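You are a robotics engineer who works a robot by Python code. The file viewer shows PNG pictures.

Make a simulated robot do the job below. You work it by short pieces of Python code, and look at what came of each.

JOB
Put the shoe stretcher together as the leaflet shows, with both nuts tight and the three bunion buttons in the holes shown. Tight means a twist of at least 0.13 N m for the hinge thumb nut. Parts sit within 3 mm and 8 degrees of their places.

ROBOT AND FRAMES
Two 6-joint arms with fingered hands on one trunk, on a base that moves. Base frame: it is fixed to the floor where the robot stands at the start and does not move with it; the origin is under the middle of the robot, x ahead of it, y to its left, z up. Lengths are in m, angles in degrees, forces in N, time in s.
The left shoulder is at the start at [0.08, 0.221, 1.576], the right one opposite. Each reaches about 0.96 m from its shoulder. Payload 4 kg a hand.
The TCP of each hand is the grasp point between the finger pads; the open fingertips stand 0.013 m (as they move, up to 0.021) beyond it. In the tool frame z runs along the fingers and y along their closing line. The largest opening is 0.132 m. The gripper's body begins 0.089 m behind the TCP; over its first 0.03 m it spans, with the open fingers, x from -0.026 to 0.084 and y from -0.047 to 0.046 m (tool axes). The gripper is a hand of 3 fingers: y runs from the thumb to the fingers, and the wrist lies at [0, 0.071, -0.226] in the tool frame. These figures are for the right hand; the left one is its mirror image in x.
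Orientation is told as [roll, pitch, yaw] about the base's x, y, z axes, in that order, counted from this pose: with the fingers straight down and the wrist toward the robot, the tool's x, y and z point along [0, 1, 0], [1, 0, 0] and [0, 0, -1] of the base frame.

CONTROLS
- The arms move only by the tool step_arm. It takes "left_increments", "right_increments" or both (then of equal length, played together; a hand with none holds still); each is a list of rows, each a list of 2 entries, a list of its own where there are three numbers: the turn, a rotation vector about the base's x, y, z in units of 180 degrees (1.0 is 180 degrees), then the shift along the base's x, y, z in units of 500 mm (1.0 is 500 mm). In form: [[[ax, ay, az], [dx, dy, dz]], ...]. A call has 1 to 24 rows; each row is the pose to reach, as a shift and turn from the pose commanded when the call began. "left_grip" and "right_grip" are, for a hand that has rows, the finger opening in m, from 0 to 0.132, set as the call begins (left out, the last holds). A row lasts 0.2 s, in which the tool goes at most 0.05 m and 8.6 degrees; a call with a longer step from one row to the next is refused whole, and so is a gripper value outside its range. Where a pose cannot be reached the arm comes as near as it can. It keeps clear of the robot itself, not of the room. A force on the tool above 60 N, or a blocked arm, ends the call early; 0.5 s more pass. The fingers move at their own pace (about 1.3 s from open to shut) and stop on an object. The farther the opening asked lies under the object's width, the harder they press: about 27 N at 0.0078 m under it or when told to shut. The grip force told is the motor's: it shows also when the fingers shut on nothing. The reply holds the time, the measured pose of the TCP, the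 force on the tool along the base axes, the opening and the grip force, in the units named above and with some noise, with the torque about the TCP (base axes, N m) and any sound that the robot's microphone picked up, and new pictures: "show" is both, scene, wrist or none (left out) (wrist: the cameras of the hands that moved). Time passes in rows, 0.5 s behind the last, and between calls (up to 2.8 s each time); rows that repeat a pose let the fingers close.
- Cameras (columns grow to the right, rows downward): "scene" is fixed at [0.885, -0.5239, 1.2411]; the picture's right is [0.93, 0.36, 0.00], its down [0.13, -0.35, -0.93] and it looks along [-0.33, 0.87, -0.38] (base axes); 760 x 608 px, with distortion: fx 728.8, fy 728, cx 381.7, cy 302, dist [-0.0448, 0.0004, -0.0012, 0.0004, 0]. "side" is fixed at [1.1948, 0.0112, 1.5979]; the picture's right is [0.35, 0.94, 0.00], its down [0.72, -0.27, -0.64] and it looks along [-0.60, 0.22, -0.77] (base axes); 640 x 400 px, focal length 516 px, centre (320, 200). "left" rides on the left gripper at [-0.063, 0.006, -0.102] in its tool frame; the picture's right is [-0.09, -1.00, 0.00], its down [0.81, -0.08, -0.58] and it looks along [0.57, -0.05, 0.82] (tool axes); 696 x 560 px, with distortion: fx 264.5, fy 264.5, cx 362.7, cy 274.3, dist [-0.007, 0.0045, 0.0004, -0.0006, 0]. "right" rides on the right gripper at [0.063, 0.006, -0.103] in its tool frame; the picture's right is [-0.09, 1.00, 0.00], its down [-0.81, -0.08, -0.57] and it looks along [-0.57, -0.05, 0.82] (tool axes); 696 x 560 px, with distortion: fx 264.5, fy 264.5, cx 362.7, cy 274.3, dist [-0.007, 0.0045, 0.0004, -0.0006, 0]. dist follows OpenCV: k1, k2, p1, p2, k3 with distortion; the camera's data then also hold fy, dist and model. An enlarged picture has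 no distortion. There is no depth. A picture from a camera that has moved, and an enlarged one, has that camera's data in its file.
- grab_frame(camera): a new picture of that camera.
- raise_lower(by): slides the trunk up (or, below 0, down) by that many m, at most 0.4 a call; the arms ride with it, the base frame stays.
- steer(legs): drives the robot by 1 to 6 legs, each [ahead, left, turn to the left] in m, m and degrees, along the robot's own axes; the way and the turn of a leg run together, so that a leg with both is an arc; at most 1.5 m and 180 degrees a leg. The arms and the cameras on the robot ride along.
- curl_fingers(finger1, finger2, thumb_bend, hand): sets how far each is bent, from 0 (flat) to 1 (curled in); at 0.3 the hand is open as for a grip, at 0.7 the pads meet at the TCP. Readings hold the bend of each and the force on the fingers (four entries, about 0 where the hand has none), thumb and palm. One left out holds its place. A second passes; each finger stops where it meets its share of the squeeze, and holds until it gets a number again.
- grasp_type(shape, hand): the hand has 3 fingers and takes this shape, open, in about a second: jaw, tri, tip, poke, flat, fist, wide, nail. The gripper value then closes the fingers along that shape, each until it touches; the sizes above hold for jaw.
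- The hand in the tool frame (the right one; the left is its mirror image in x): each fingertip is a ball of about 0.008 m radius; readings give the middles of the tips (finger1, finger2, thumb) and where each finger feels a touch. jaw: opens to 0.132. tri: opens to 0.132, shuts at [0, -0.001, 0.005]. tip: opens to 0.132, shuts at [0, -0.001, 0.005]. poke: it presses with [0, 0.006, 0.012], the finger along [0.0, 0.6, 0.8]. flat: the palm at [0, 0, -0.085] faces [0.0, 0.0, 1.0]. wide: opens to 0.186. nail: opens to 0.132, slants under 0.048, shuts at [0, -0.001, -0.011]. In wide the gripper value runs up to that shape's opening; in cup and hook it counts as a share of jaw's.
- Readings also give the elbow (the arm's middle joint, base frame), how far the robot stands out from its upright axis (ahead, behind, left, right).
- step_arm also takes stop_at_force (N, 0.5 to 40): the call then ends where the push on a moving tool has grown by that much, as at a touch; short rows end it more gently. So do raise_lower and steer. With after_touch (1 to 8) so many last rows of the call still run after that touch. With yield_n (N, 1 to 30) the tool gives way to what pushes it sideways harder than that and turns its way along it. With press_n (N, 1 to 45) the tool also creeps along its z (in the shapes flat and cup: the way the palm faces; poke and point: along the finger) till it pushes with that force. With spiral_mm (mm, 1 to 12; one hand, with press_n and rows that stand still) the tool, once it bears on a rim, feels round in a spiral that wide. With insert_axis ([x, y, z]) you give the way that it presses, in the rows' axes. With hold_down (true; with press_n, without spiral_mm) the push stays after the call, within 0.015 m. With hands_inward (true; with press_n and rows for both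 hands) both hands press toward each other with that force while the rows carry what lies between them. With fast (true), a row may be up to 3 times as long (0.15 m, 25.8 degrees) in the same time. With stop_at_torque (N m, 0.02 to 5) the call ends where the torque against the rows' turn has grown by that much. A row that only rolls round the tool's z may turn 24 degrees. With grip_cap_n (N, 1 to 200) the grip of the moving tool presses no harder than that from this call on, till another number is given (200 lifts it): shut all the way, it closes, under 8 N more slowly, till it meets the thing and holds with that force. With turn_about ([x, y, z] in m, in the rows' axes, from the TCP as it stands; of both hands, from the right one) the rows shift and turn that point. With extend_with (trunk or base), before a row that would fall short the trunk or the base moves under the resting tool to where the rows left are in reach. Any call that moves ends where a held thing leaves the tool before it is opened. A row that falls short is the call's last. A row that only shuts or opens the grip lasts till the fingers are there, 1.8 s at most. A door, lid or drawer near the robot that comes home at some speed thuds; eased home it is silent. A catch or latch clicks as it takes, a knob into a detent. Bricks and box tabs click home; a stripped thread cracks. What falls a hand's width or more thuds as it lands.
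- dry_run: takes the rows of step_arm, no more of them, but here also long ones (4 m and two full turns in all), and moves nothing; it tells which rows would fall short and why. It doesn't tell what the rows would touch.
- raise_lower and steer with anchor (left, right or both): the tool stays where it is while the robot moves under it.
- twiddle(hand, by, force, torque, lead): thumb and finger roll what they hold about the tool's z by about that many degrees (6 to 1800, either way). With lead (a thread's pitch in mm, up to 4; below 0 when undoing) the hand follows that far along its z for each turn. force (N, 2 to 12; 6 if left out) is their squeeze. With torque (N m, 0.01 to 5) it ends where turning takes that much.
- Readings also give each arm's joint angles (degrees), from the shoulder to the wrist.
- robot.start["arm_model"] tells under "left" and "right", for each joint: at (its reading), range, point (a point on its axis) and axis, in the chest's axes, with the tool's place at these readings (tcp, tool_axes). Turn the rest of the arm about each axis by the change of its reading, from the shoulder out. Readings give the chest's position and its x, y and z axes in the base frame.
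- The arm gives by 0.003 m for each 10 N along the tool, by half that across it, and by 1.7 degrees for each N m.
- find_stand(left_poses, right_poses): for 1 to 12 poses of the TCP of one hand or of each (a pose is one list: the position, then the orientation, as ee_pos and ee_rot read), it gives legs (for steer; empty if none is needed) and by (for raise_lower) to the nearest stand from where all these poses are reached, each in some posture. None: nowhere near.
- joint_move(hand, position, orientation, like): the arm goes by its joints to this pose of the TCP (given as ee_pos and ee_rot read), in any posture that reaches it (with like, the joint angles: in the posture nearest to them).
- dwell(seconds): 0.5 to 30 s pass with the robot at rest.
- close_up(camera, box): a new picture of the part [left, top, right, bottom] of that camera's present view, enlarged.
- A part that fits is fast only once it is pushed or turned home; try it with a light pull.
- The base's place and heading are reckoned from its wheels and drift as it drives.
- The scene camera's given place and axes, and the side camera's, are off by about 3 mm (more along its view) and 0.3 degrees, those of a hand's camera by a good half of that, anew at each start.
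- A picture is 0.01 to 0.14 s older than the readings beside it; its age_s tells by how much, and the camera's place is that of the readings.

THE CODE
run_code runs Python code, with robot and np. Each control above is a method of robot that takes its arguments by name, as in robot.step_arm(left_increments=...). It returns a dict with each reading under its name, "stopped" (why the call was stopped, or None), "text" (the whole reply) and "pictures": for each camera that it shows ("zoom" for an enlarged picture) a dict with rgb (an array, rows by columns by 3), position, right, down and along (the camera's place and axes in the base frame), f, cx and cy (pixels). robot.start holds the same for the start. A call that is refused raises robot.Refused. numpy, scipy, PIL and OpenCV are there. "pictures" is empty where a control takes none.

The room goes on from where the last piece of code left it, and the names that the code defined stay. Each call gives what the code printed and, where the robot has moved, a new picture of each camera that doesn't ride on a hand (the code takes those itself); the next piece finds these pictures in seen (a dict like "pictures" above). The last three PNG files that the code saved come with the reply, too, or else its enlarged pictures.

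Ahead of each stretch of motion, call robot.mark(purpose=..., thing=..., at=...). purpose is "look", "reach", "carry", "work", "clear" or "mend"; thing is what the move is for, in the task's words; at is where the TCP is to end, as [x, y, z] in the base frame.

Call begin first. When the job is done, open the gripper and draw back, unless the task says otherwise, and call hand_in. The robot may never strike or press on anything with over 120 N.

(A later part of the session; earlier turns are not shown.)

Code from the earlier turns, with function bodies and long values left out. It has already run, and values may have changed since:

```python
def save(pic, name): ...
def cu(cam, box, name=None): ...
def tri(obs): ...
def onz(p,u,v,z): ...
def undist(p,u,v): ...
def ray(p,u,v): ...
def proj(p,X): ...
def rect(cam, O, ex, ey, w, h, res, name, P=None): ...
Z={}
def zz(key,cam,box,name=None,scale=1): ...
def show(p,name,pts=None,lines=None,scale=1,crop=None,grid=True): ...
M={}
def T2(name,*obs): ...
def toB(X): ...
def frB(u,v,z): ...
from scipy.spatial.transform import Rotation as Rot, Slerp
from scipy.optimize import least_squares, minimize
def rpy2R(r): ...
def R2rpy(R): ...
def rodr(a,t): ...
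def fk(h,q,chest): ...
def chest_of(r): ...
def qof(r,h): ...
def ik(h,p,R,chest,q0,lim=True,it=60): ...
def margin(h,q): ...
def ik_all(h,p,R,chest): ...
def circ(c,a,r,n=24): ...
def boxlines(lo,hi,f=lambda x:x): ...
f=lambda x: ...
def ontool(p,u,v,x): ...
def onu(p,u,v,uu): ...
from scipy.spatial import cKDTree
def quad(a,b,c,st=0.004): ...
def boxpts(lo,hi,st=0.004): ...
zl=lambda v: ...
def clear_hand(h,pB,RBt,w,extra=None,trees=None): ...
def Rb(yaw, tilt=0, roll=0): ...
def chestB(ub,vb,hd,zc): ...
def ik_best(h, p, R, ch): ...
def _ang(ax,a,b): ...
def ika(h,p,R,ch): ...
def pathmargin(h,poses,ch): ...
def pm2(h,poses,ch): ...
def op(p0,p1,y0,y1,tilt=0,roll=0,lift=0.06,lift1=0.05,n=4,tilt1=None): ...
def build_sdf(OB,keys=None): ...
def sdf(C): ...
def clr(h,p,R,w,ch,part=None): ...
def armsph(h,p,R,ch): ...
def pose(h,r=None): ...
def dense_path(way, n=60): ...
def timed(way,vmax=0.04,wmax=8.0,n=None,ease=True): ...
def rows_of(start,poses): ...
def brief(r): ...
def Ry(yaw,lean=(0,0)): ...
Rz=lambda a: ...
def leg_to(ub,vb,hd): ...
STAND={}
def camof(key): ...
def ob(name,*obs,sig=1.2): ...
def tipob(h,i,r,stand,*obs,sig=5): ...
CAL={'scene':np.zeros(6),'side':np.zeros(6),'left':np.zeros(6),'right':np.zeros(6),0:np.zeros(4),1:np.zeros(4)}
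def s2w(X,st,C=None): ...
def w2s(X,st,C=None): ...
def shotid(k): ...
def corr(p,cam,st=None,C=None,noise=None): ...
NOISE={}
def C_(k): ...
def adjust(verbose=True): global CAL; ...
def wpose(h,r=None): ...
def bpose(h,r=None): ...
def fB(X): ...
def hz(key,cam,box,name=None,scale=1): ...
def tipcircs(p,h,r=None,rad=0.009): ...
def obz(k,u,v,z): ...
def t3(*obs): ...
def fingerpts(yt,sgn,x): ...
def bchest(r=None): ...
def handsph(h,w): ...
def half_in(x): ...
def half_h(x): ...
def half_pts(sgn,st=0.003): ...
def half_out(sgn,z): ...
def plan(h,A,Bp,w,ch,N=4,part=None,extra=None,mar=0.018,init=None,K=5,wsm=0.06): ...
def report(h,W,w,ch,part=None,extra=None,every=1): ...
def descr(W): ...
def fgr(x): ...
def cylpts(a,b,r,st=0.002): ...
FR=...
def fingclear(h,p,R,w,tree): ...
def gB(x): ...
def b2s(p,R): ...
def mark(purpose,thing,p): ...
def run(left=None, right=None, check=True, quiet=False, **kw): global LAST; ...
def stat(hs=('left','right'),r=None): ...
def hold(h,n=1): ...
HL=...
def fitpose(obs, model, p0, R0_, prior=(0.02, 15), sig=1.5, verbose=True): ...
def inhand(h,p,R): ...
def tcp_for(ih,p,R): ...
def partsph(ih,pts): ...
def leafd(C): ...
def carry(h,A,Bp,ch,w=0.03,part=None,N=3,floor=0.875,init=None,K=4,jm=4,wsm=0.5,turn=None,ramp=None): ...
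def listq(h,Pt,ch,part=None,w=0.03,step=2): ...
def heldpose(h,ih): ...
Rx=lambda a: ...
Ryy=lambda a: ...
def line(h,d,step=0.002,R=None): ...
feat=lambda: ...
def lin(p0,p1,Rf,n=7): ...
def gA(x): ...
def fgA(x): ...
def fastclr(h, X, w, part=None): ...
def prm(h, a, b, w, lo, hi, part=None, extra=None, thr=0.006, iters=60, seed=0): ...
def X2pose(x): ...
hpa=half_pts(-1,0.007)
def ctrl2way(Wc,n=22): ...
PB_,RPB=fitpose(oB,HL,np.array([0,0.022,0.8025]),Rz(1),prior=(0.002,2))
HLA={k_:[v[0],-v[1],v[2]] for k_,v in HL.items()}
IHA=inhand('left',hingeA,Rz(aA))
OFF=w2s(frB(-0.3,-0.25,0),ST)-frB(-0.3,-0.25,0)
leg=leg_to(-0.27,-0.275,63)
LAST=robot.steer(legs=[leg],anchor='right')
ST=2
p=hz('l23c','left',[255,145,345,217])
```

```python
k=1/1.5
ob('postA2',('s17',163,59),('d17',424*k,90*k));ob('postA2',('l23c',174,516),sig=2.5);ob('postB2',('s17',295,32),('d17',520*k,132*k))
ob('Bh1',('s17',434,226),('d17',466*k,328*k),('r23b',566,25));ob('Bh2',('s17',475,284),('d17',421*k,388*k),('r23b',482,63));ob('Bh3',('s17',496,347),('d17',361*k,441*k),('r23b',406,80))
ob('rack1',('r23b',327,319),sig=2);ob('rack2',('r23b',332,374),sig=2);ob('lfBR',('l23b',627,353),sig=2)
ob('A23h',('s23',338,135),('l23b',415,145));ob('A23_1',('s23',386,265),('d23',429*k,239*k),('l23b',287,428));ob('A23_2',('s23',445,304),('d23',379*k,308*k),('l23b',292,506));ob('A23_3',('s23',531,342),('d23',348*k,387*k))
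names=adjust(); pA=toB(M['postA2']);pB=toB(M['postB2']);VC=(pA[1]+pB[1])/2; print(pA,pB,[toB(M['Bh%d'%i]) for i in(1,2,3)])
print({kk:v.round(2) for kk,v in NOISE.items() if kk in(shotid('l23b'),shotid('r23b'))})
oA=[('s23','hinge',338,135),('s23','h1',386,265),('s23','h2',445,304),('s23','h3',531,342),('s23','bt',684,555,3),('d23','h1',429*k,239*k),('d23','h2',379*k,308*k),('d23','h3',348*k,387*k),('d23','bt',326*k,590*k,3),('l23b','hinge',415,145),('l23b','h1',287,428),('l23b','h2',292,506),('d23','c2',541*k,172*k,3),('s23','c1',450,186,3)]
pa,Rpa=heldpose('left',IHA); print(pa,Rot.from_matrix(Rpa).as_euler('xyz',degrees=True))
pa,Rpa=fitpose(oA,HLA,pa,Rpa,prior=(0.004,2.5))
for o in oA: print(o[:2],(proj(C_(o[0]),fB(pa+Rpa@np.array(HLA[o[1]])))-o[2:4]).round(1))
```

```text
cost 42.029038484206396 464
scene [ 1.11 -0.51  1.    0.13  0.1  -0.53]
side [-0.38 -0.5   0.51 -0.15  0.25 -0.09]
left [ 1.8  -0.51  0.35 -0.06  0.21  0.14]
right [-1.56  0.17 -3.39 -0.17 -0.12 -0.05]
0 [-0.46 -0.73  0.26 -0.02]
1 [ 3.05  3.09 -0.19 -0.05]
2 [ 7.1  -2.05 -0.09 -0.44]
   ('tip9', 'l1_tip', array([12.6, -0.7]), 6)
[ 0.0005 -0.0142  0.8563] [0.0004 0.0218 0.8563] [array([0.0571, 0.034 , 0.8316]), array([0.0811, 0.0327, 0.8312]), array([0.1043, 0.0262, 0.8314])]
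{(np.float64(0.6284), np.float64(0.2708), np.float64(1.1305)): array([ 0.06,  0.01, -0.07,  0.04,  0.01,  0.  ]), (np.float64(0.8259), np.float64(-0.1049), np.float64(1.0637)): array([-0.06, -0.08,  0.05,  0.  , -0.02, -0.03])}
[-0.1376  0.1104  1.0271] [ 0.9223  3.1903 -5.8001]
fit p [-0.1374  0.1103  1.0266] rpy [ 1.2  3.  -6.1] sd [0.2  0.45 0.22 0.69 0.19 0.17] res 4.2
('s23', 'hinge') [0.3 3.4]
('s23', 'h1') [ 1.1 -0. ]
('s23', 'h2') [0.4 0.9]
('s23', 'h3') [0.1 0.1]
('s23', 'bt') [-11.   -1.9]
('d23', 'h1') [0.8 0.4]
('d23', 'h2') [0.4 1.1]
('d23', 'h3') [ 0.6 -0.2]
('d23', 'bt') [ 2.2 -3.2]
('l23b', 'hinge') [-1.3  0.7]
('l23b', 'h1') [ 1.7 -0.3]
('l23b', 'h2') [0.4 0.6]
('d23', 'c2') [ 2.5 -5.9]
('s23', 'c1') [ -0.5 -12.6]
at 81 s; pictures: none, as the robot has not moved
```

```python
for D in(HL,HLA):
    for kk in('hinge','c0','c1','c2'): D[kk][2]=0.0354
ch=bchest(); IHA=inhand('left',pa,Rpa); PARTA=partsph(IHA,hpa[::3]); ZP=0.8028
FR['postA']=cylpts([pA[0],pA[1],ZP],[pA[0],pA[1],pA[2]],0.003);FR['postB']=cylpts([pB[0],pB[1],ZP],[pB[0],pB[1],pB[2]],0.003)
FR['rod']=cylpts([-0.1,VC,0.826],[0.042,VC,0.826],0.004)
PBf=half_pts(1,0.002)@Rz(1.3).T+[pB[0],pB[1]+0.0005,ZP]
tB=cKDTree(PBf);tFR=cKDTree(np.vstack(list(FR.values())))
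for dz in np.arange(0.03,0,-0.003):
    p,R=tcp_for(IHA,np.array([pA[0],pA[1],ZP+dz]),Rz(-1.3)); print(round(dz,3),[round(fingclear('left',p,R,w,t)*1000,1) for t in(tB,tFR) for w in(0.027,0.036)],(p+R@[0,-0.0205,0.003]).round(4))
HOV=tcp_for(IHA,np.array([pA[0],pA[1],0.862]),Rz(-1.3)); cur=bpose('left')
mid=(HOV[0]+[-0.012,0.012,0.04],HOV[1])
Pt=timed([cur,mid,HOV],vmax=0.025); listq('left',Pt,ch,PARTA,0.03,2)
Ar,_=armsph('right',*bpose('right'),ch); Sr=handsph('right',0.044); pr_,Rr_=bpose('right'); Ar=np.vstack([Ar,np.c_[pr_+Sr[:,:3]@Rr_.T,Sr[:,3]]])
def armgap(h,p,R,A2):
    A1,_=armsph(h,p,R,ch); S=handsph(h,0.04); A1=np.vstack([A1,np.c_[p+S[:,:3]@R.T,S[:,3]]])
    return (np.linalg.norm(A1[:,None,:3]-A2[None,:,:3],axis=2)-A1[:,None,3]-A2[None,:,3]).min()
print([round(armgap('left',p,R,Ar),3) for p,R in Pt])
```

```text
0.03 [np.float64(11.6), np.float64(8.7), np.float64(8.2), np.float64(7.3)] [ 0.0504 -0.0025  0.8458]
0.027 [np.float64(9.4), np.float64(6.4), np.float64(5.8), np.float64(4.9)] [ 0.0504 -0.0025  0.8428]
0.024 [np.float64(6.9), np.float64(4.2), np.float64(3.7), np.float64(2.8)] [ 0.0504 -0.0025  0.8398]
0.021 [np.float64(4.7), np.float64(2.1), np.float64(1.9), np.float64(1.2)] [ 0.0504 -0.0025  0.8368]
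0.018 [np.float64(2.4), np.float64(-0.3), np.float64(0.5), np.float64(0.2)] [ 0.0504 -0.0025  0.8338]
0.015 [np.float64(-0.1), np.float64(-2.4), np.float64(-0.9), np.float64(-0.8)] [ 0.0504 -0.0025  0.8308]
0.012 [np.float64(-2.1), np.float64(-4.6), np.float64(-1.7), np.float64(-1.3)] [ 0.0504 -0.0025  0.8278]
0.009 [np.float64(-4.5), np.float64(-7.0), np.float64(-2.7), np.float64(-1.7)] [ 0.0504 -0.0025  0.8248]
0.006 [np.float64(-7.0), np.float64(-7.8), np.float64(-2.8), np.float64(-2.2)] [ 0.0504 -0.0025  0.8218]
0.003 [np.float64(-8.2), np.float64(-10.0), np.float64(-3.6), np.float64(-2.2)] [ 0.0504 -0.0025  0.8188]
0 [-0.081  0.091  1.038] yaw -96 [-0.17  0.06] [ -38.   -7.  113.  -28.  -79. -118.] low 1.017 clr 0.020
2 [-0.05   0.065  1.022] yaw -95 [-0.18  0.06] [ -44.   -4.  108.  -31.  -80. -111.] low 1.001 clr 0.020
4 [-0.018  0.038  0.997] yaw -94 [-0.2   0.06] [ -49.   -1.  101.  -33.  -79. -102.] low 0.978 clr 0.020
6 [0.01  0.014 0.965] yaw -93 [-0.21  0.06] [-53.   2.  92. -35. -77. -94.] low 0.947 clr 0.020
8 [ 0.033 -0.007  0.928] yaw -92 [-0.22  0.06] [-57.   5.  82. -36. -73. -86.] low 0.911 clr 0.020
10 [ 0.047 -0.02   0.889] yaw -91 [-0.23  0.06] [-59.   9.  71. -38. -69. -79.] low 0.872 clr 0.020
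11 [ 0.049 -0.023  0.879] yaw -91 [-0.23  0.06] [-59.  10.  68. -39. -67. -77.] low 0.862 clr 0.020
[np.float64(0.152), np.float64(0.133), np.float64(0.111), np.float64(0.089), np.float64(0.068), np.float64(0.049), np.float64(0.033), np.float64(0.022), np.float64(0.015), np.float64(0.014), np.float64(0.017), np.float64(0.019)]
at 81 s; pictures: none, as the robot has not moved
```

```python
A1,_=armsph('left',*HOV,ch); D_=(np.linalg.norm(A1[:,None,:3]-Ar[None,:,:3],axis=2)-A1[:,None,3]-Ar[None,:,3]); i,j=np.unravel_index(D_.argmin(),D_.shape); print(i,j,A1[i],Ar[j],D_.min(),toB(s2w(LAST['right_elbow'],ST)))
print(robot.dry_run(left_increments=rows_of(pose('left'),[b2s(*x) for x in Pt+[(HOV[0]-[0,0,0.038],HOV[1])]]))['text'])
for pk in([0.262,0.05,0.961],[0.27,0.0,0.93],[0.30,0.0,0.93],[0.28,0.02,0.90],[0.25,-0.02,0.95]):
    A2,q=armsph('right',np.array(pk),Rb(160),ch); print(pk,q.round(0),A2[-1].round(3),round(armgap('left',*HOV,A2),3))
```

```text
0 7 [-0.0017 -0.0634  1.115   0.05  ] [ 0.0838 -0.1145  1.1802  0.05  ] 0.019033324237843888 [ 0.0154 -0.2204  1.2145]
every row is in reach
left fingertips at the last pose, as now bent (base frame): [[0.662, 0.018, 0.833], [0.677, -0.001, 0.839], [0.702, 0.037, 0.836]]
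[0.262, 0.05, 0.961] [   4.   11.   81.  -39.  -84. -100.] [ 0.017 -0.218  1.214  0.07 ] 0.016
[0.27, 0.0, 0.93] [   8.    5.   83.  -39.  -78. -101.] [ 0.003 -0.251  1.206  0.07 ] 0.023
[0.3, 0.0, 0.93] [  12.    8.   79.  -39.  -76. -103.] [ 0.019 -0.239  1.21   0.07 ] 0.035
[0.28, 0.02, 0.9] [  8.  10.  72. -40. -74. -97.] [ 0.02  -0.227  1.213  0.07 ] 0.019
[0.25, -0.02, 0.95] [   8.    0.   92.  -39.  -82. -103.] [-0.015 -0.276  1.201  0.07 ] 0.024
at 81 s; pictures: scene, side
```

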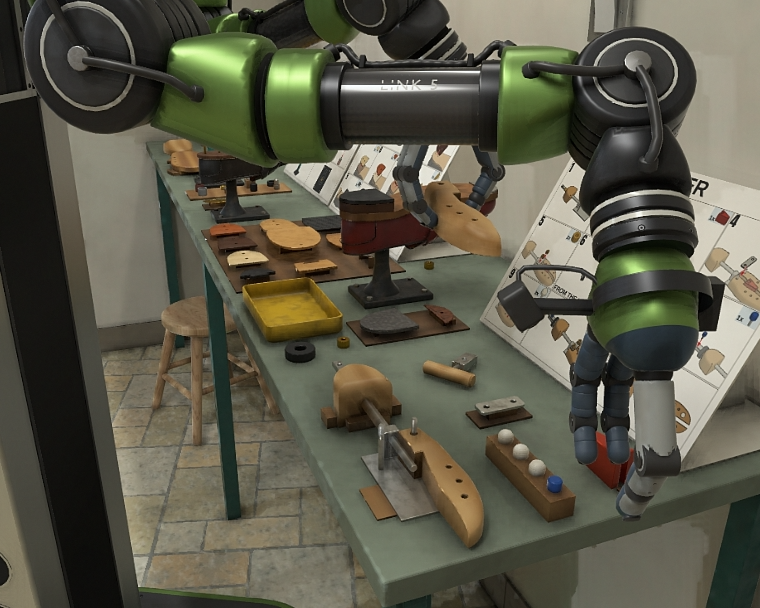

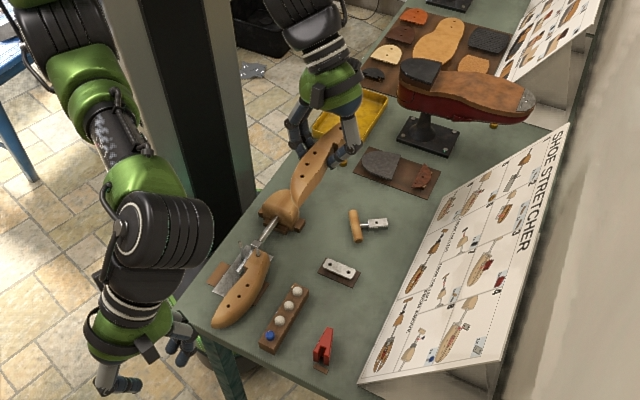

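```python
mid=(HOV[0]+[-0.04,0.025,0.04],HOV[1])
Pt=timed([cur,mid,HOV],vmax=0.025); print([round(armgap('left',p,R,Ar),3) for p,R in Pt],[round(float((p+PARTA[:,:3]@R.T)[:,2].min()),3) for p,R in Pt])
run(left=Pt)
pa,Rpa=heldpose('left',IHA); print(pa,Rot.from_matrix(Rpa).as_euler('xyz',degrees=True))
featA=lambda:[fB(pa+Rpa@np.array(HLA[k])) for k in('h1','h2','h3','hinge','bt','bi','bc')]+[fB(pA),fB(pB)]
p=hz('l24','left',[240,80,540,360]); show(p,'a.png',pts=featA())
zz('d24','side',[195,215,305,315]);show(C_('d24'),'b.png',pts=featA(),scale=1.5)
zz('s24','scene',[345,375,485,505]);show(C_('s24'),'c.png',pts=featA())
```

```text
[np.float64(0.154), np.float64(0.139), np.float64(0.121), np.float64(0.104), np.float64(0.087), np.float64(0.072), np.float64(0.059), np.float64(0.046), np.float64(0.036), np.float64(0.029), np.float64(0.023), np.float64(0.019)] [1.013, 1.001, 0.986, 0.971, 0.956, 0.941, 0.926, 0.911, 0.896, 0.881, 0.869, 0.862]
t 84.2 stopped: None
  left [ 0.0511 -0.0224  0.8761] yaw -91.5 lean [-0.223  0.062] F [-0.5  0.6 -1.3] M [-0.04  0.01  0.  ] w 0.0288 g 26.9 q [-59.  10.  67. -39. -67. -77.]
[ 0.0024 -0.0137  0.8591] [ 0.1246  0.1444 -1.3636]
at 84 s; pictures: scene, side, a.png, b.png, c.png
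```

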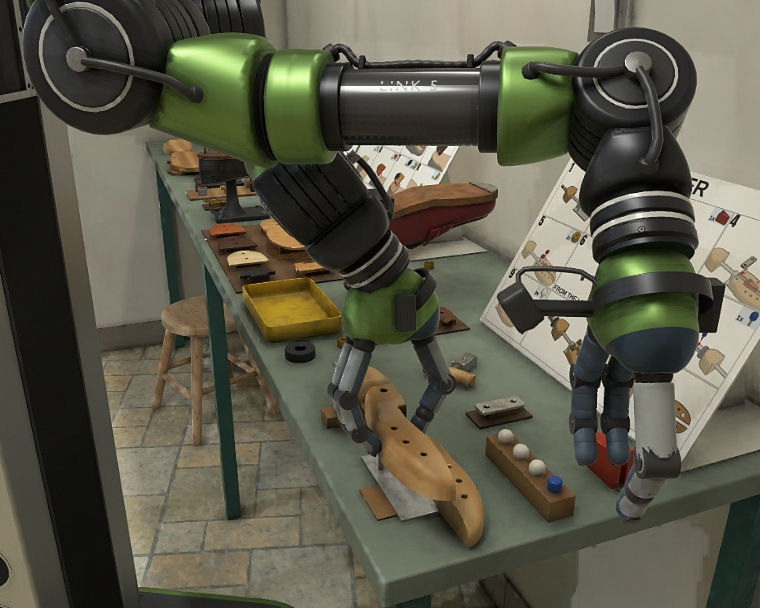

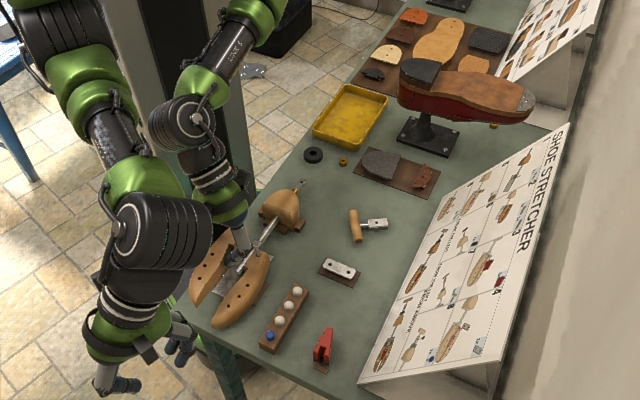

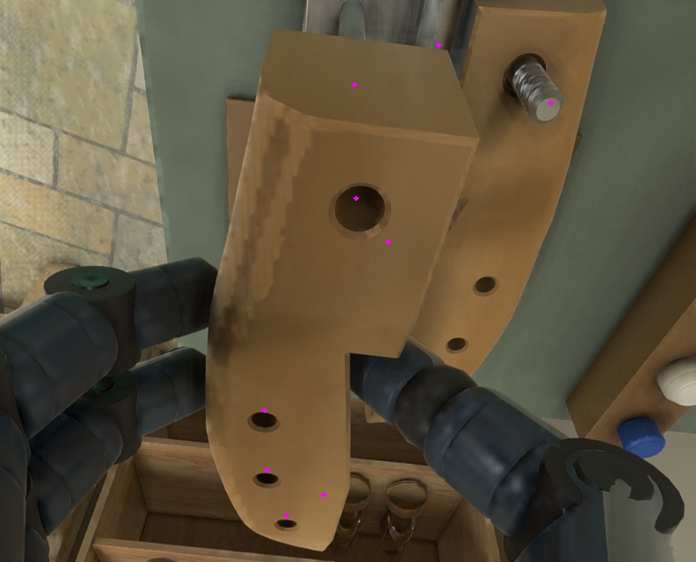

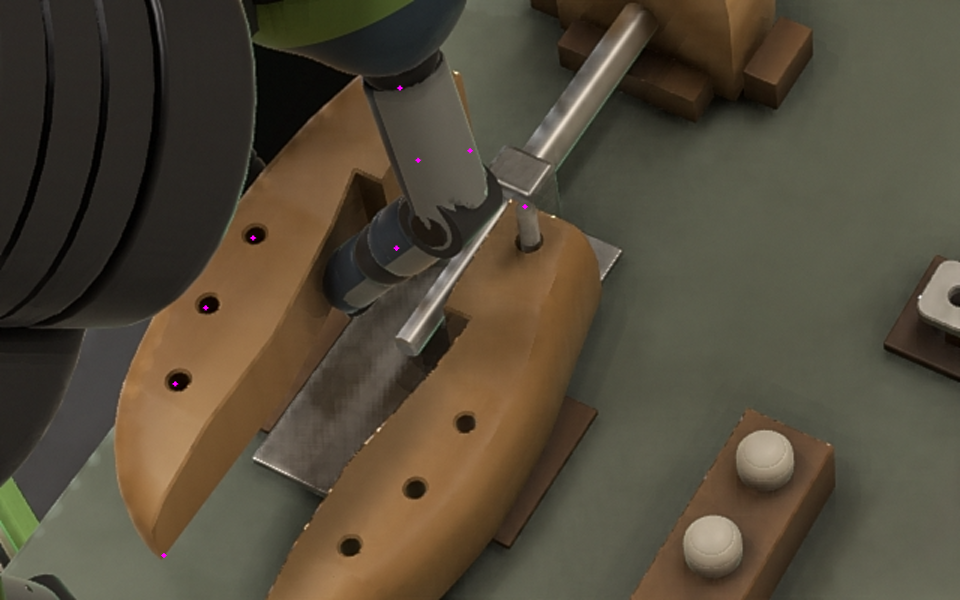

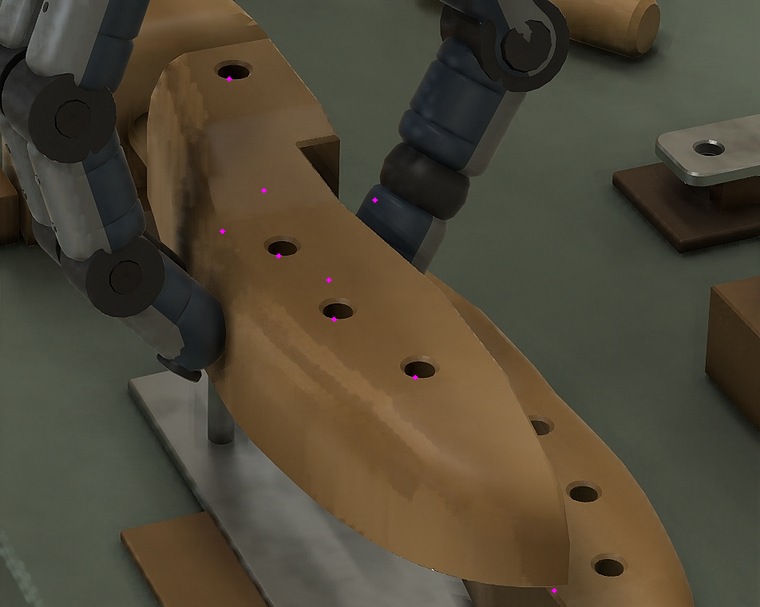

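```python
import inspect
def camfix(key,marks,sig=1.5,pr=(1.2,0.25)):
    # re-estimate one hand-camera shot from known landmarks [(bench point,u,v)]
    def res(x):
        p=corr(Z[key],camof(key),STAND[key],noise=x)
        return np.r_[np.concatenate([(proj(p,fB(P))-[u,v])/sig for P,u,v in marks]),x[:3]/pr[0],x[3:]/pr[1]]
    s=least_squares(res,np.zeros(6)); NOISE[shotid(key)]=s.x; print('shot',s.x.round(2),'res',np.abs(s.fun[:-6]).max().round(1))
bh=[toB(M['Bh%d'%i]) for i in(1,2,3)]
camfix('l24',[(pB,547,109),(bh[0],485,285),(bh[1],457,345)])
k=1/1.5
oA=[('s24','hinge',233,69),('s24','h1',282,246),('s24','h2',338,309),('s24','h3',419,367),('d24','h1',255*k,234*k),('d24','h2',208*k,304*k),('d24','h3',178*k,380*k),('l24','hinge',360,211,2),('l24','h1',263,421,2),('l24','h2',265,479,2),('l24','h3',285,524,2)]
pa,Rpa=fitpose(oA,HLA,pa,Rpa,prior=(0.004,0.8))
for o in oA: print(o[:2],(proj(C_(o[0]),fB(pa+Rpa@np.array(HLA[o[1]])))-o[2:4]).round(1))
print('offset to post (mm)',((pa-pA)*1000).round(1))
```

```text
shot [ 0.42 -0.83 -0.    0.12  0.09 -0.03] res 0.7
fit p [ 0.0021 -0.0128  0.861 ] rpy [ 0.   0.2 -1.4] sd [0.23 0.48 0.27 0.73 0.22 0.17] res 0.9
('s24', 'hinge') [-0.1  0.1]
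('s24', 'h1') [-0.  -0.2]
('s24', 'h2') [-0.6 -0. ]
('s24', 'h3') [-0.4  0.1]
('d24', 'h1') [-0.1 -0. ]
('d24', 'h2') [-0.5 -0. ]
('d24', 'h3') [-0.9  0.1]
('l24', 'hinge') [-0.3  0.1]
('l24', 'h1') [ 1.4 -0.6]
('l24', 'h2') [1.9 0.4]
('l24', 'h3') [1.1 0.3]
offset to post (mm) [1.5 1.5 4.6]
at 84 s; pictures: none, as the robot has not moved
```

```python
IHA=inhand('left',pa,Rpa)
T0=tcp_for(IHA,np.array([pA[0],pA[1],0.860]),Rz(-1.3))
Pt=[T0]+[(T0[0]-[0,0,d],T0[1]) for d in [0.001,0.003,0.005,0.007,0.010,0.014,0.018,0.022,0.026,0.030,0.033,0.0355]]
run(left=Pt,stop_at_force=5)
pa,Rpa=heldpose('left',IHA); print(pa,Rot.from_matrix(Rpa).as_euler('xyz',degrees=True))
p=hz('l25','left',[240,80,540,360]); show(p,'a.png',pts=featA())
zz('s25','scene',[345,400,495,540]);show(C_('s25'),'c.png',pts=featA())
```

```text
t 87.7 stopped: stopped in row 13 (left hand): the force on the tool changed by as much as was asked; the commanded pose now lies on the row's line, as far along as the tool got
  left [ 0.0493 -0.0259  0.8441] yaw -91.5 lean [-0.223  0.06 ] F [-0.7  0.5  0.2] M [0.03 0.04 0.  ] w 0.0286 g 26.7 q [-60.  12.  59. -41. -63. -72.]
  > stopped in row 13 (left hand): the force on the tool changed by as much as was asked; the commanded pose now lies on the row's line, as far along as the tool got
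[ 0.0003 -0.0163  0.829 ] [ 0.14    0.2276 -1.4411]
at 88 s; pictures: scene, side, a.png, c.png
```

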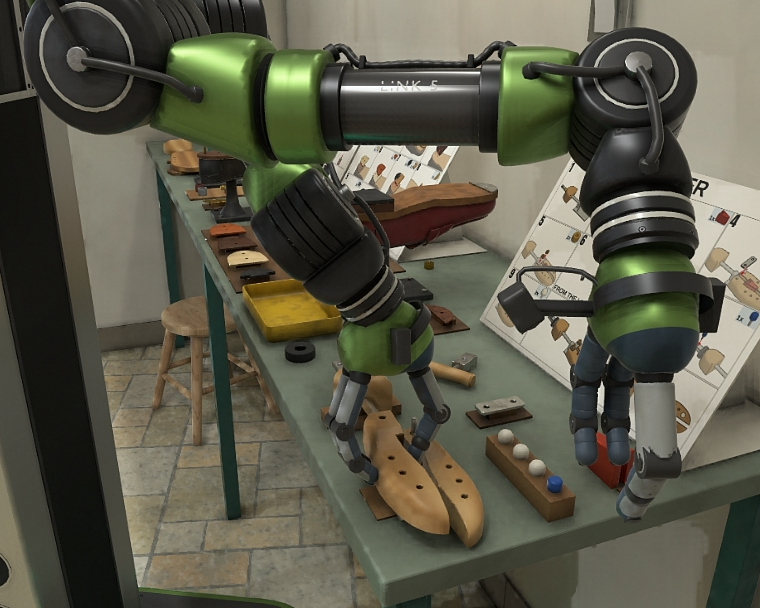

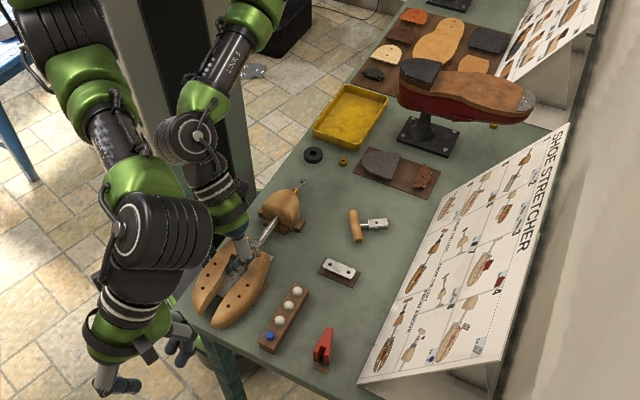

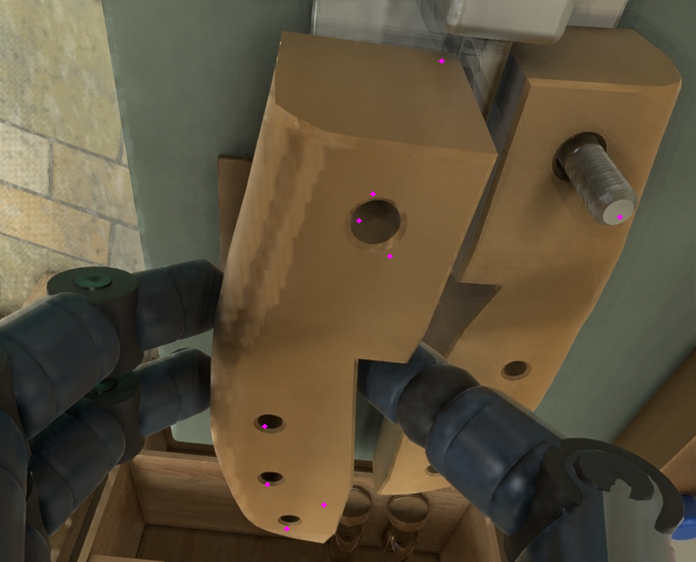

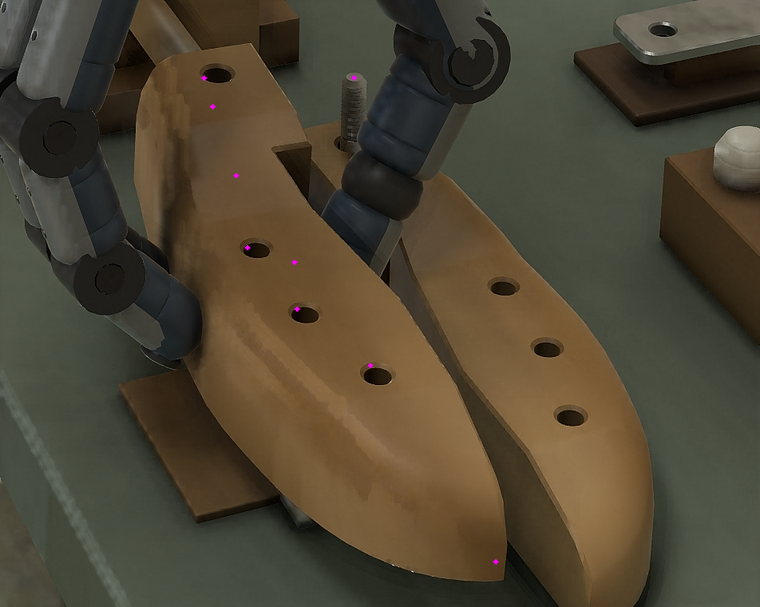

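```python
zz('d25','side',[185,225,295,335]);show(C_('d25'),'b.png',pts=featA(),scale=1.5)
p=hz('l25b','left',[350,60,510,190],'a.png')
camfix('l25',[(pB,616,213),(bh[0],515,369)])
oA=[('s25','hinge',217,73),('s25','h1',257,248),('s25','h2',305,313),('s25','h3',377,375),('l25','hinge',376,224,2),('l25','h1',269,424,2),('l25','h2',271,478,2),('l25','h3',289,520,2),('l25','bo',283,32,3)]
pa,Rpa=fitpose(oA,HLA,pa,Rpa,prior=(0.004,4))
for o in oA: print(o[:2],(proj(C_(o[0]),fB(pa+Rpa@np.array(HLA[o[1]])))-o[2:4]).round(1))
print('hole axis at post top',pa+Rpa@[0,0,pA[2]-pa[2]]-pA,'bottom',pa-pA)
```

```text
shot [ 0.27  0.48 -0.17 -0.11  0.1   0.01] res 0.4
fit p [-0.0003 -0.0155  0.8298] rpy [-3.4  2.1 -2. ] sd [0.24 0.43 0.3  0.79 0.25 0.17] res 1.2
('s25', 'hinge') [-0.5  0.7]
('s25', 'h1') [-1.3 -0.4]
('s25', 'h2') [-0.5 -0.2]
('s25', 'h3') [-0.4 -0.7]
('l25', 'hinge') [0.3 1.1]
('l25', 'h1') [ 1.9 -1.4]
('l25', 'h2') [ 1.  -0.2]
('l25', 'h3') [ 1.1 -1.3]
('l25', 'bo') [0.2 3.6]
hole axis at post top [ 0.0001  0.0003 -0.0001] bottom [-0.0009 -0.0013 -0.0265]
at 88 s; pictures: b.png, a.png
```

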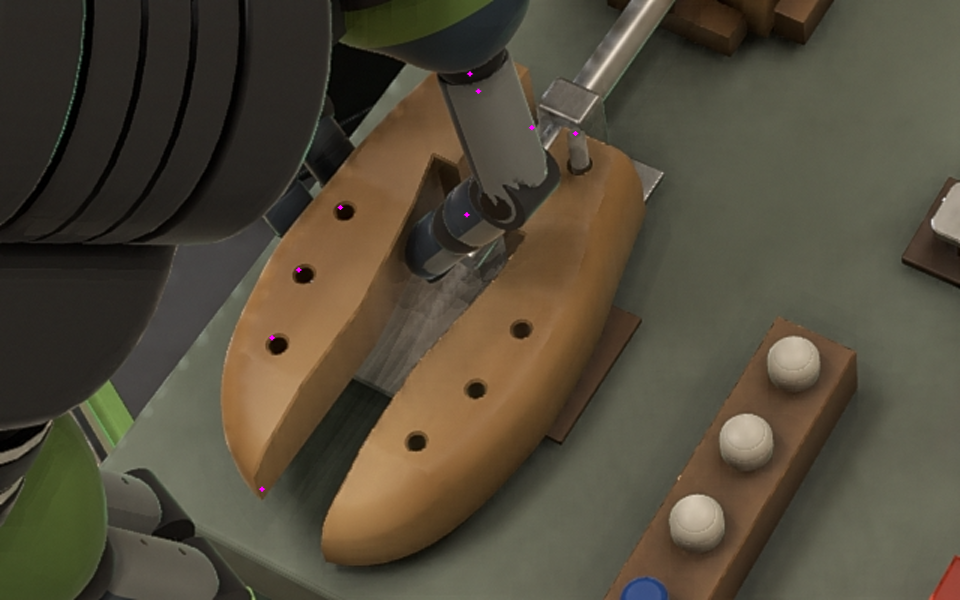

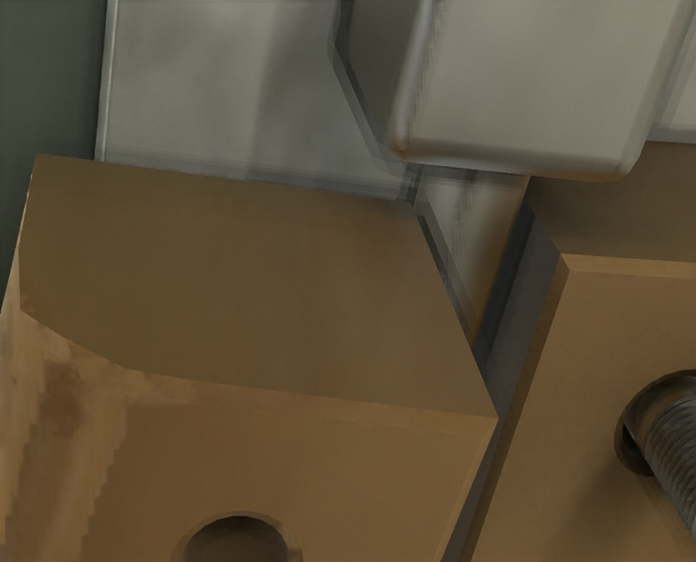

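```python
IHA=inhand('left',pa,Rpa)
Rt=Rot.from_euler('xyz',[-1.2,0.6,-1.3],degrees=True).as_matrix()
T0=tcp_for(IHA,np.array([pA[0]-0.0001,pA[1]-0.0001,0.8298]),Rt); print(T0[0]-bpose('left')[0])
Pt=[T0,T0]+[(T0[0]-[0,0,d],T0[1]) for d in [0.0015,0.003,0.0045,0.0055]]
run(left=Pt,stop_at_force=5)
pa,Rpa=heldpose('left',IHA); print(pa,Rot.from_matrix(Rpa).as_euler('xyz',degrees=True))
p=hz('l26','left',[240,80,540,360]); show(p,'a.png',pts=featA())
zz('s26','scene',[345,400,495,540]);show(C_('s26'),'c.png',pts=featA())
```

```text
[0.0005 0.0012 0.0009]
t 89.2 stopped: None
  left [ 0.0483 -0.0238  0.8398] yaw -90.9 lean [-0.255  0.023] F [ 0.7 -0.3 -0.3] M [0.02 0.04 0.01] w 0.0283 g 26.7 q [-61.  12.  58. -45. -62. -67.]
[-0.001  -0.0134  0.8243] [-1.2687  0.2995 -1.295 ]
at 89 s; pictures: scene, side, a.png, c.png
```

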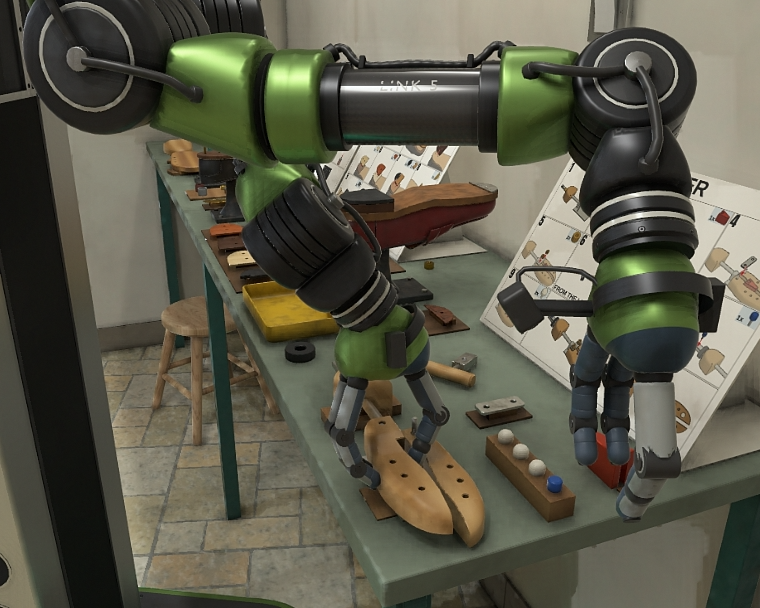

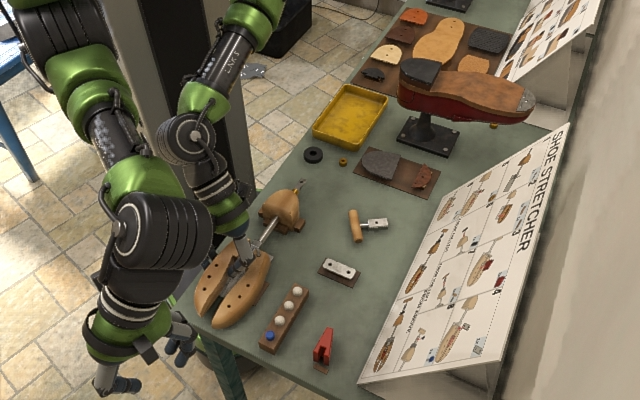

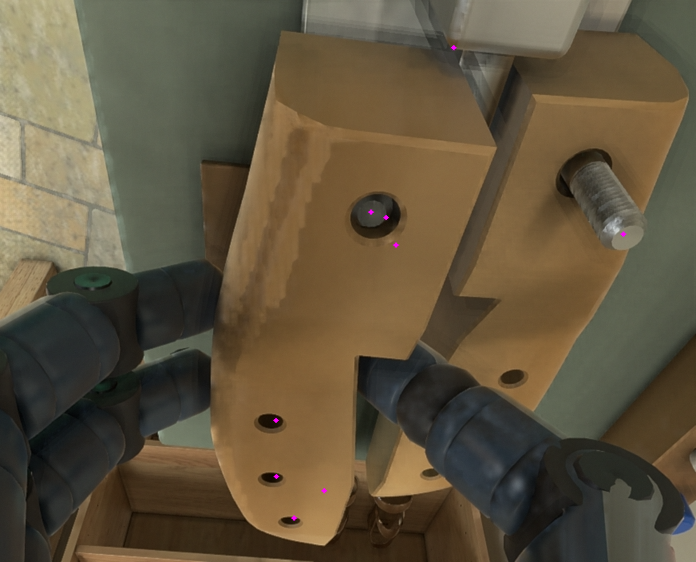

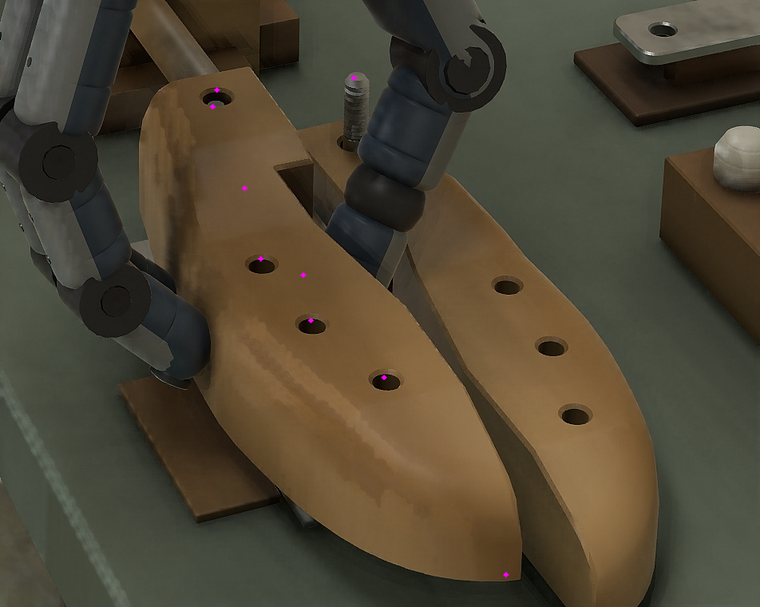

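```python
p,R=bpose('left')
run(left=[(p+[0,-0.001,0.001],R)]*3,left_grip=0.037,check=False)
p=hz('l27','left',[240,80,540,360],'a.png')
zz('s27','scene',[345,410,495,555],'c.png')
```

```text
t 90.4 stopped: None
  left [ 0.0491 -0.0257  0.8402] yaw -90.9 lean [-0.255  0.021] F [ 0.4 -0.2  0. ] M [0.01 0.03 0.02] w 0.0354 g 0.1 q [-61.  12.  58. -45. -62. -67.]
at 90 s; pictures: scene, side, a.png, c.png
```

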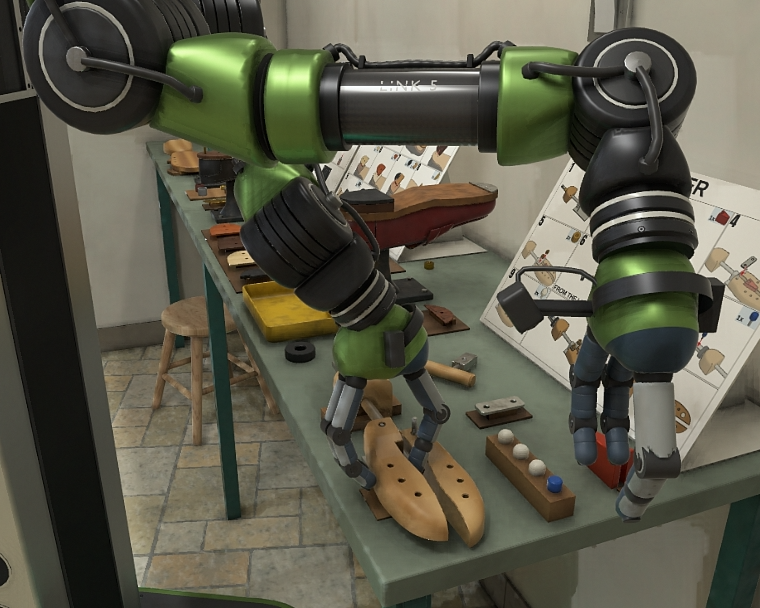

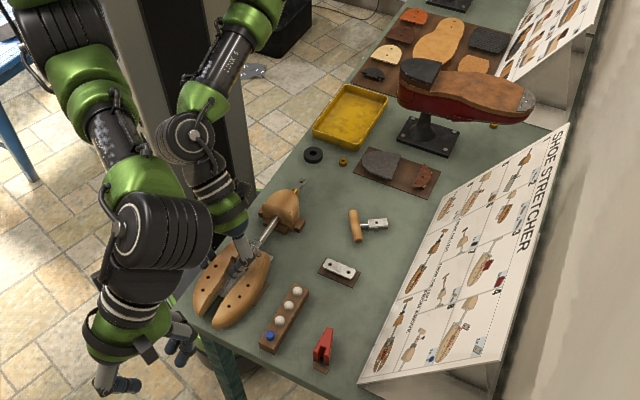

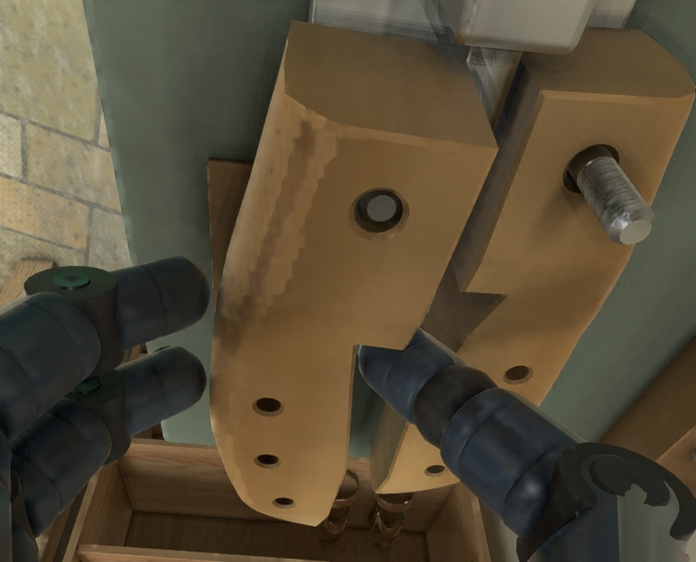

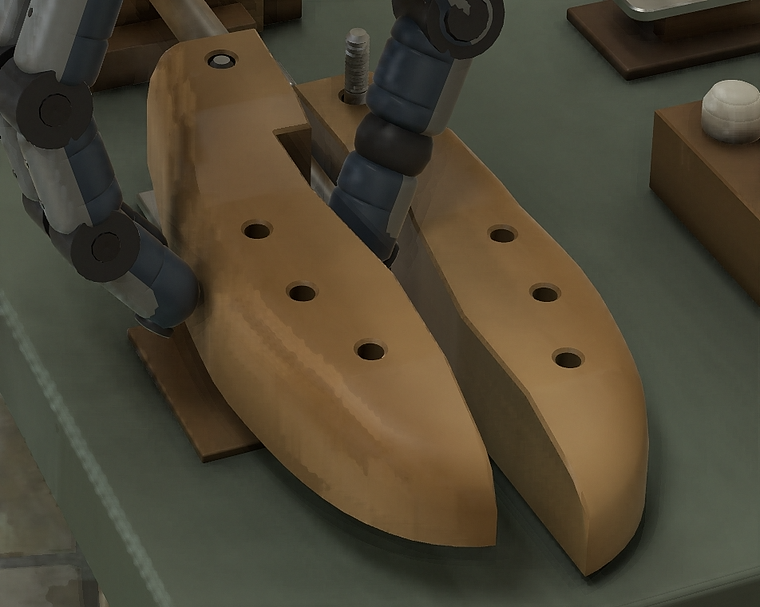

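```python
camfix('l27',[(pB+[0,0.0007,0],633,232)])
oA=[('s27','hinge',222,59),('s27','h1',257,229),('s27','h2',302,291),('s27','h3',370,349),('l27','hinge',380,213,2),('l27','h1',268,406,2),('l27','h2',267,460,2),('l27','h3',284,502,2)]
pa,Rpa=fitpose(oA,HLA,pa,Rpa,prior=(0.004,4)); print(obz('s27',222,61,0.8563))
cur=bpose('left'); Rp=Rb(-91,6,0)
ft=np.array([-0.012,0.008,0.005])     # the finger nearer the heel
tgt=np.array([pA[0]+0.015,pA[1]+0.001,pa[2]+0.0354+0.009+0.006]); TP=(tgt-Rp@ft,Rp); print(TP[0])
tA2=cKDTree(half_pts(-1,0.002)@Rpa.T+pa)
W=[cur,(cur[0]+[0,0.0005,0.022],cur[1]),(cur[0]+[-0.006,0.005,0.036],Rb(-91,11,0))]
Pt=timed(W,vmax=0.012); print([round(fingclear('left',p,R,0.036,tA2)*1000,1) for p,R in Pt])
mark('work','the other toe half, pressed home',TP[0]-[0,0,0.026])
run(left=Pt)
run(left=timed([bpose('left'),TP],vmax=0.008),left_grip=0.0,grip_cap_n=8)
print(LAST['left_fingertips'])
p=hz('l28','left',[240,80,540,360],'a.png')
zz('s28','scene',[345,380,495,520],'c.png')
```

```text
shot [-0.35  0.37  0.33 -0.03 -0.03  0.01] res 0.1
fit p [-0.0001 -0.0136  0.8213] rpy [-0.3  1.4 -2.9] sd [0.3  1.15 0.32 1.87 0.3  0.26] res 0.7
[ 0.0009 -0.0133  0.8563]
[ 0.0271 -0.0054  0.878 ]
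[np.float64(-0.0), np.float64(0.1), np.float64(5.4), np.float64(11.9), np.float64(12.4)]
t 91.9 stopped: None
  left [ 0.0438 -0.0208  0.8777] yaw -90.7 lean [-0.187  0.006] F [ 1.1  0.  -0.1] M [-0.02 -0.02  0.  ] w 0.0365 g 0.1 q [-61.  10.  67. -42. -70. -76.]
t 93.4 stopped: None
  left [ 0.0266 -0.0054  0.877 ] yaw -90.8 lean [-0.111 -0.   ] F [-0.3  0.9 -0.4] M [-0.01 -0.    0.03] w 0.0001 g 1.0 q [-59.  10.  67. -42. -73. -81.]
[[-0.0122, 0.0044, 0.0057], [0.0115, 0.008, 0.0054], [0.0004, -0.008, 0.0041]]
at 93 s; pictures: scene, side, a.png, c.png
```

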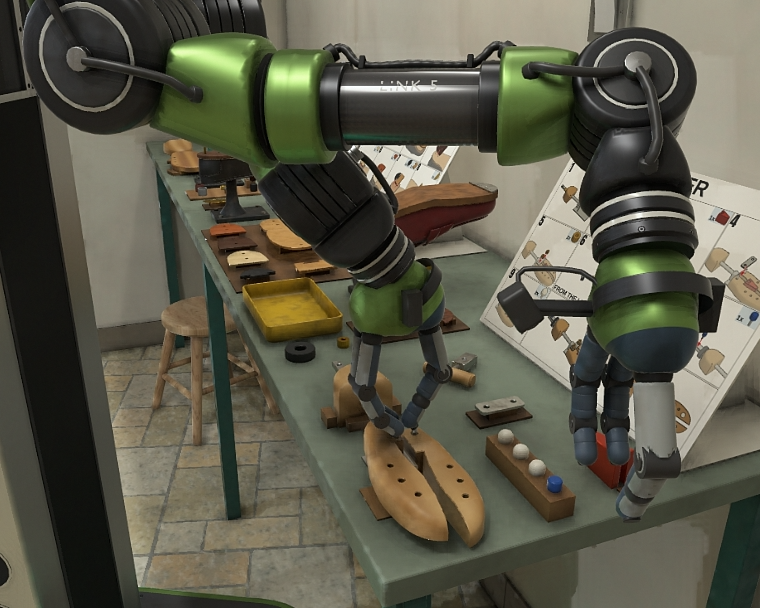

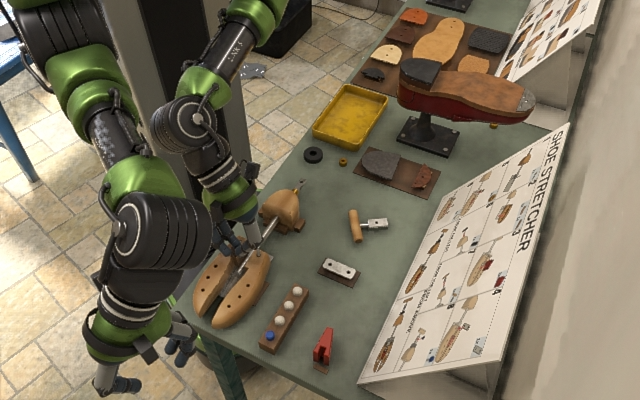

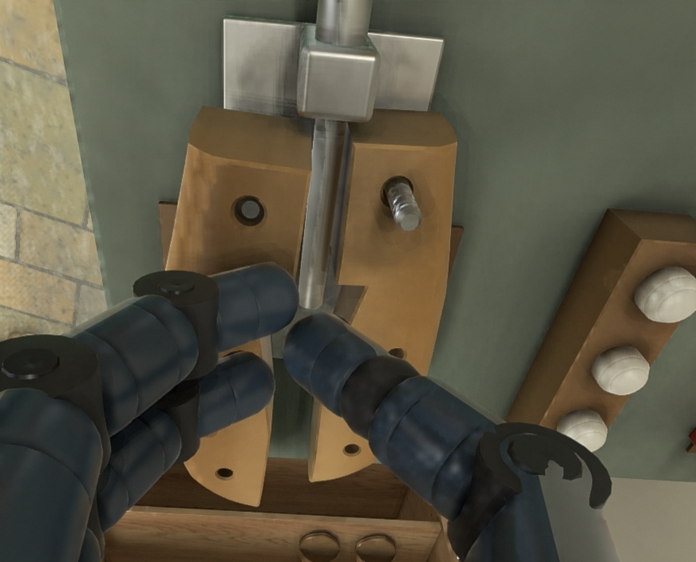

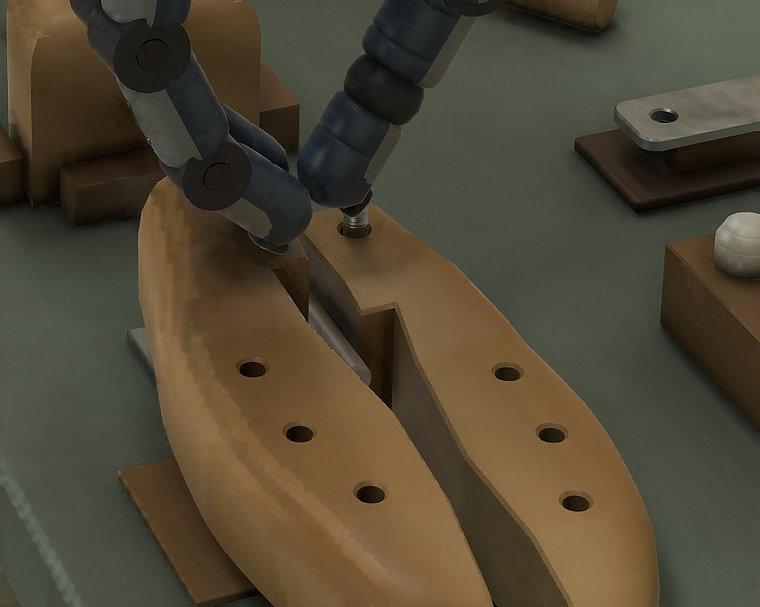

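```python
p,R=bpose('left')
Pt=[(p+[0,-0.002,-d],R) for d in(0.003,0.006,0.009,0.012,0.015,0.018,0.021,0.023,0.025,0.027,0.029,0.031)]
run(left=Pt,stop_at_force=8); print(LAST['left_fingertips'],LAST['left_finger forces'])
p=hz('l29','left',[240,80,540,360],'a.png')
zz('s29','scene',[345,410,495,560],'c.png')
```

```text
t 96.2 stopped: stopped in row 12 (left hand): the force on the tool changed by as much as was asked; the commanded pose now lies on the row's line, as far along as the tool got
  left [ 0.0289 -0.0063  0.8535] yaw -90.8 lean [-0.111  0.002] F [-1.4 -1.   3.7] M [-0.07  0.03  0.03] w 0.0001 g 4.9 q [-59.  12.  60. -43. -69. -77.]
  > stopped in row 12 (left hand): the force on the tool changed by as much as was asked; the commanded pose now lies on the row's line, as far along as the tool got
[[-0.0113, 0.002, 0.0047], [0.0119, 0.0042, 0.0044], [-0.0009, -0.0052, 0.0032]] [0.0, 0.1, 0.0, 0.0, 0.1, 0.1]
at 96 s; pictures: scene, side, a.png, c.png
```

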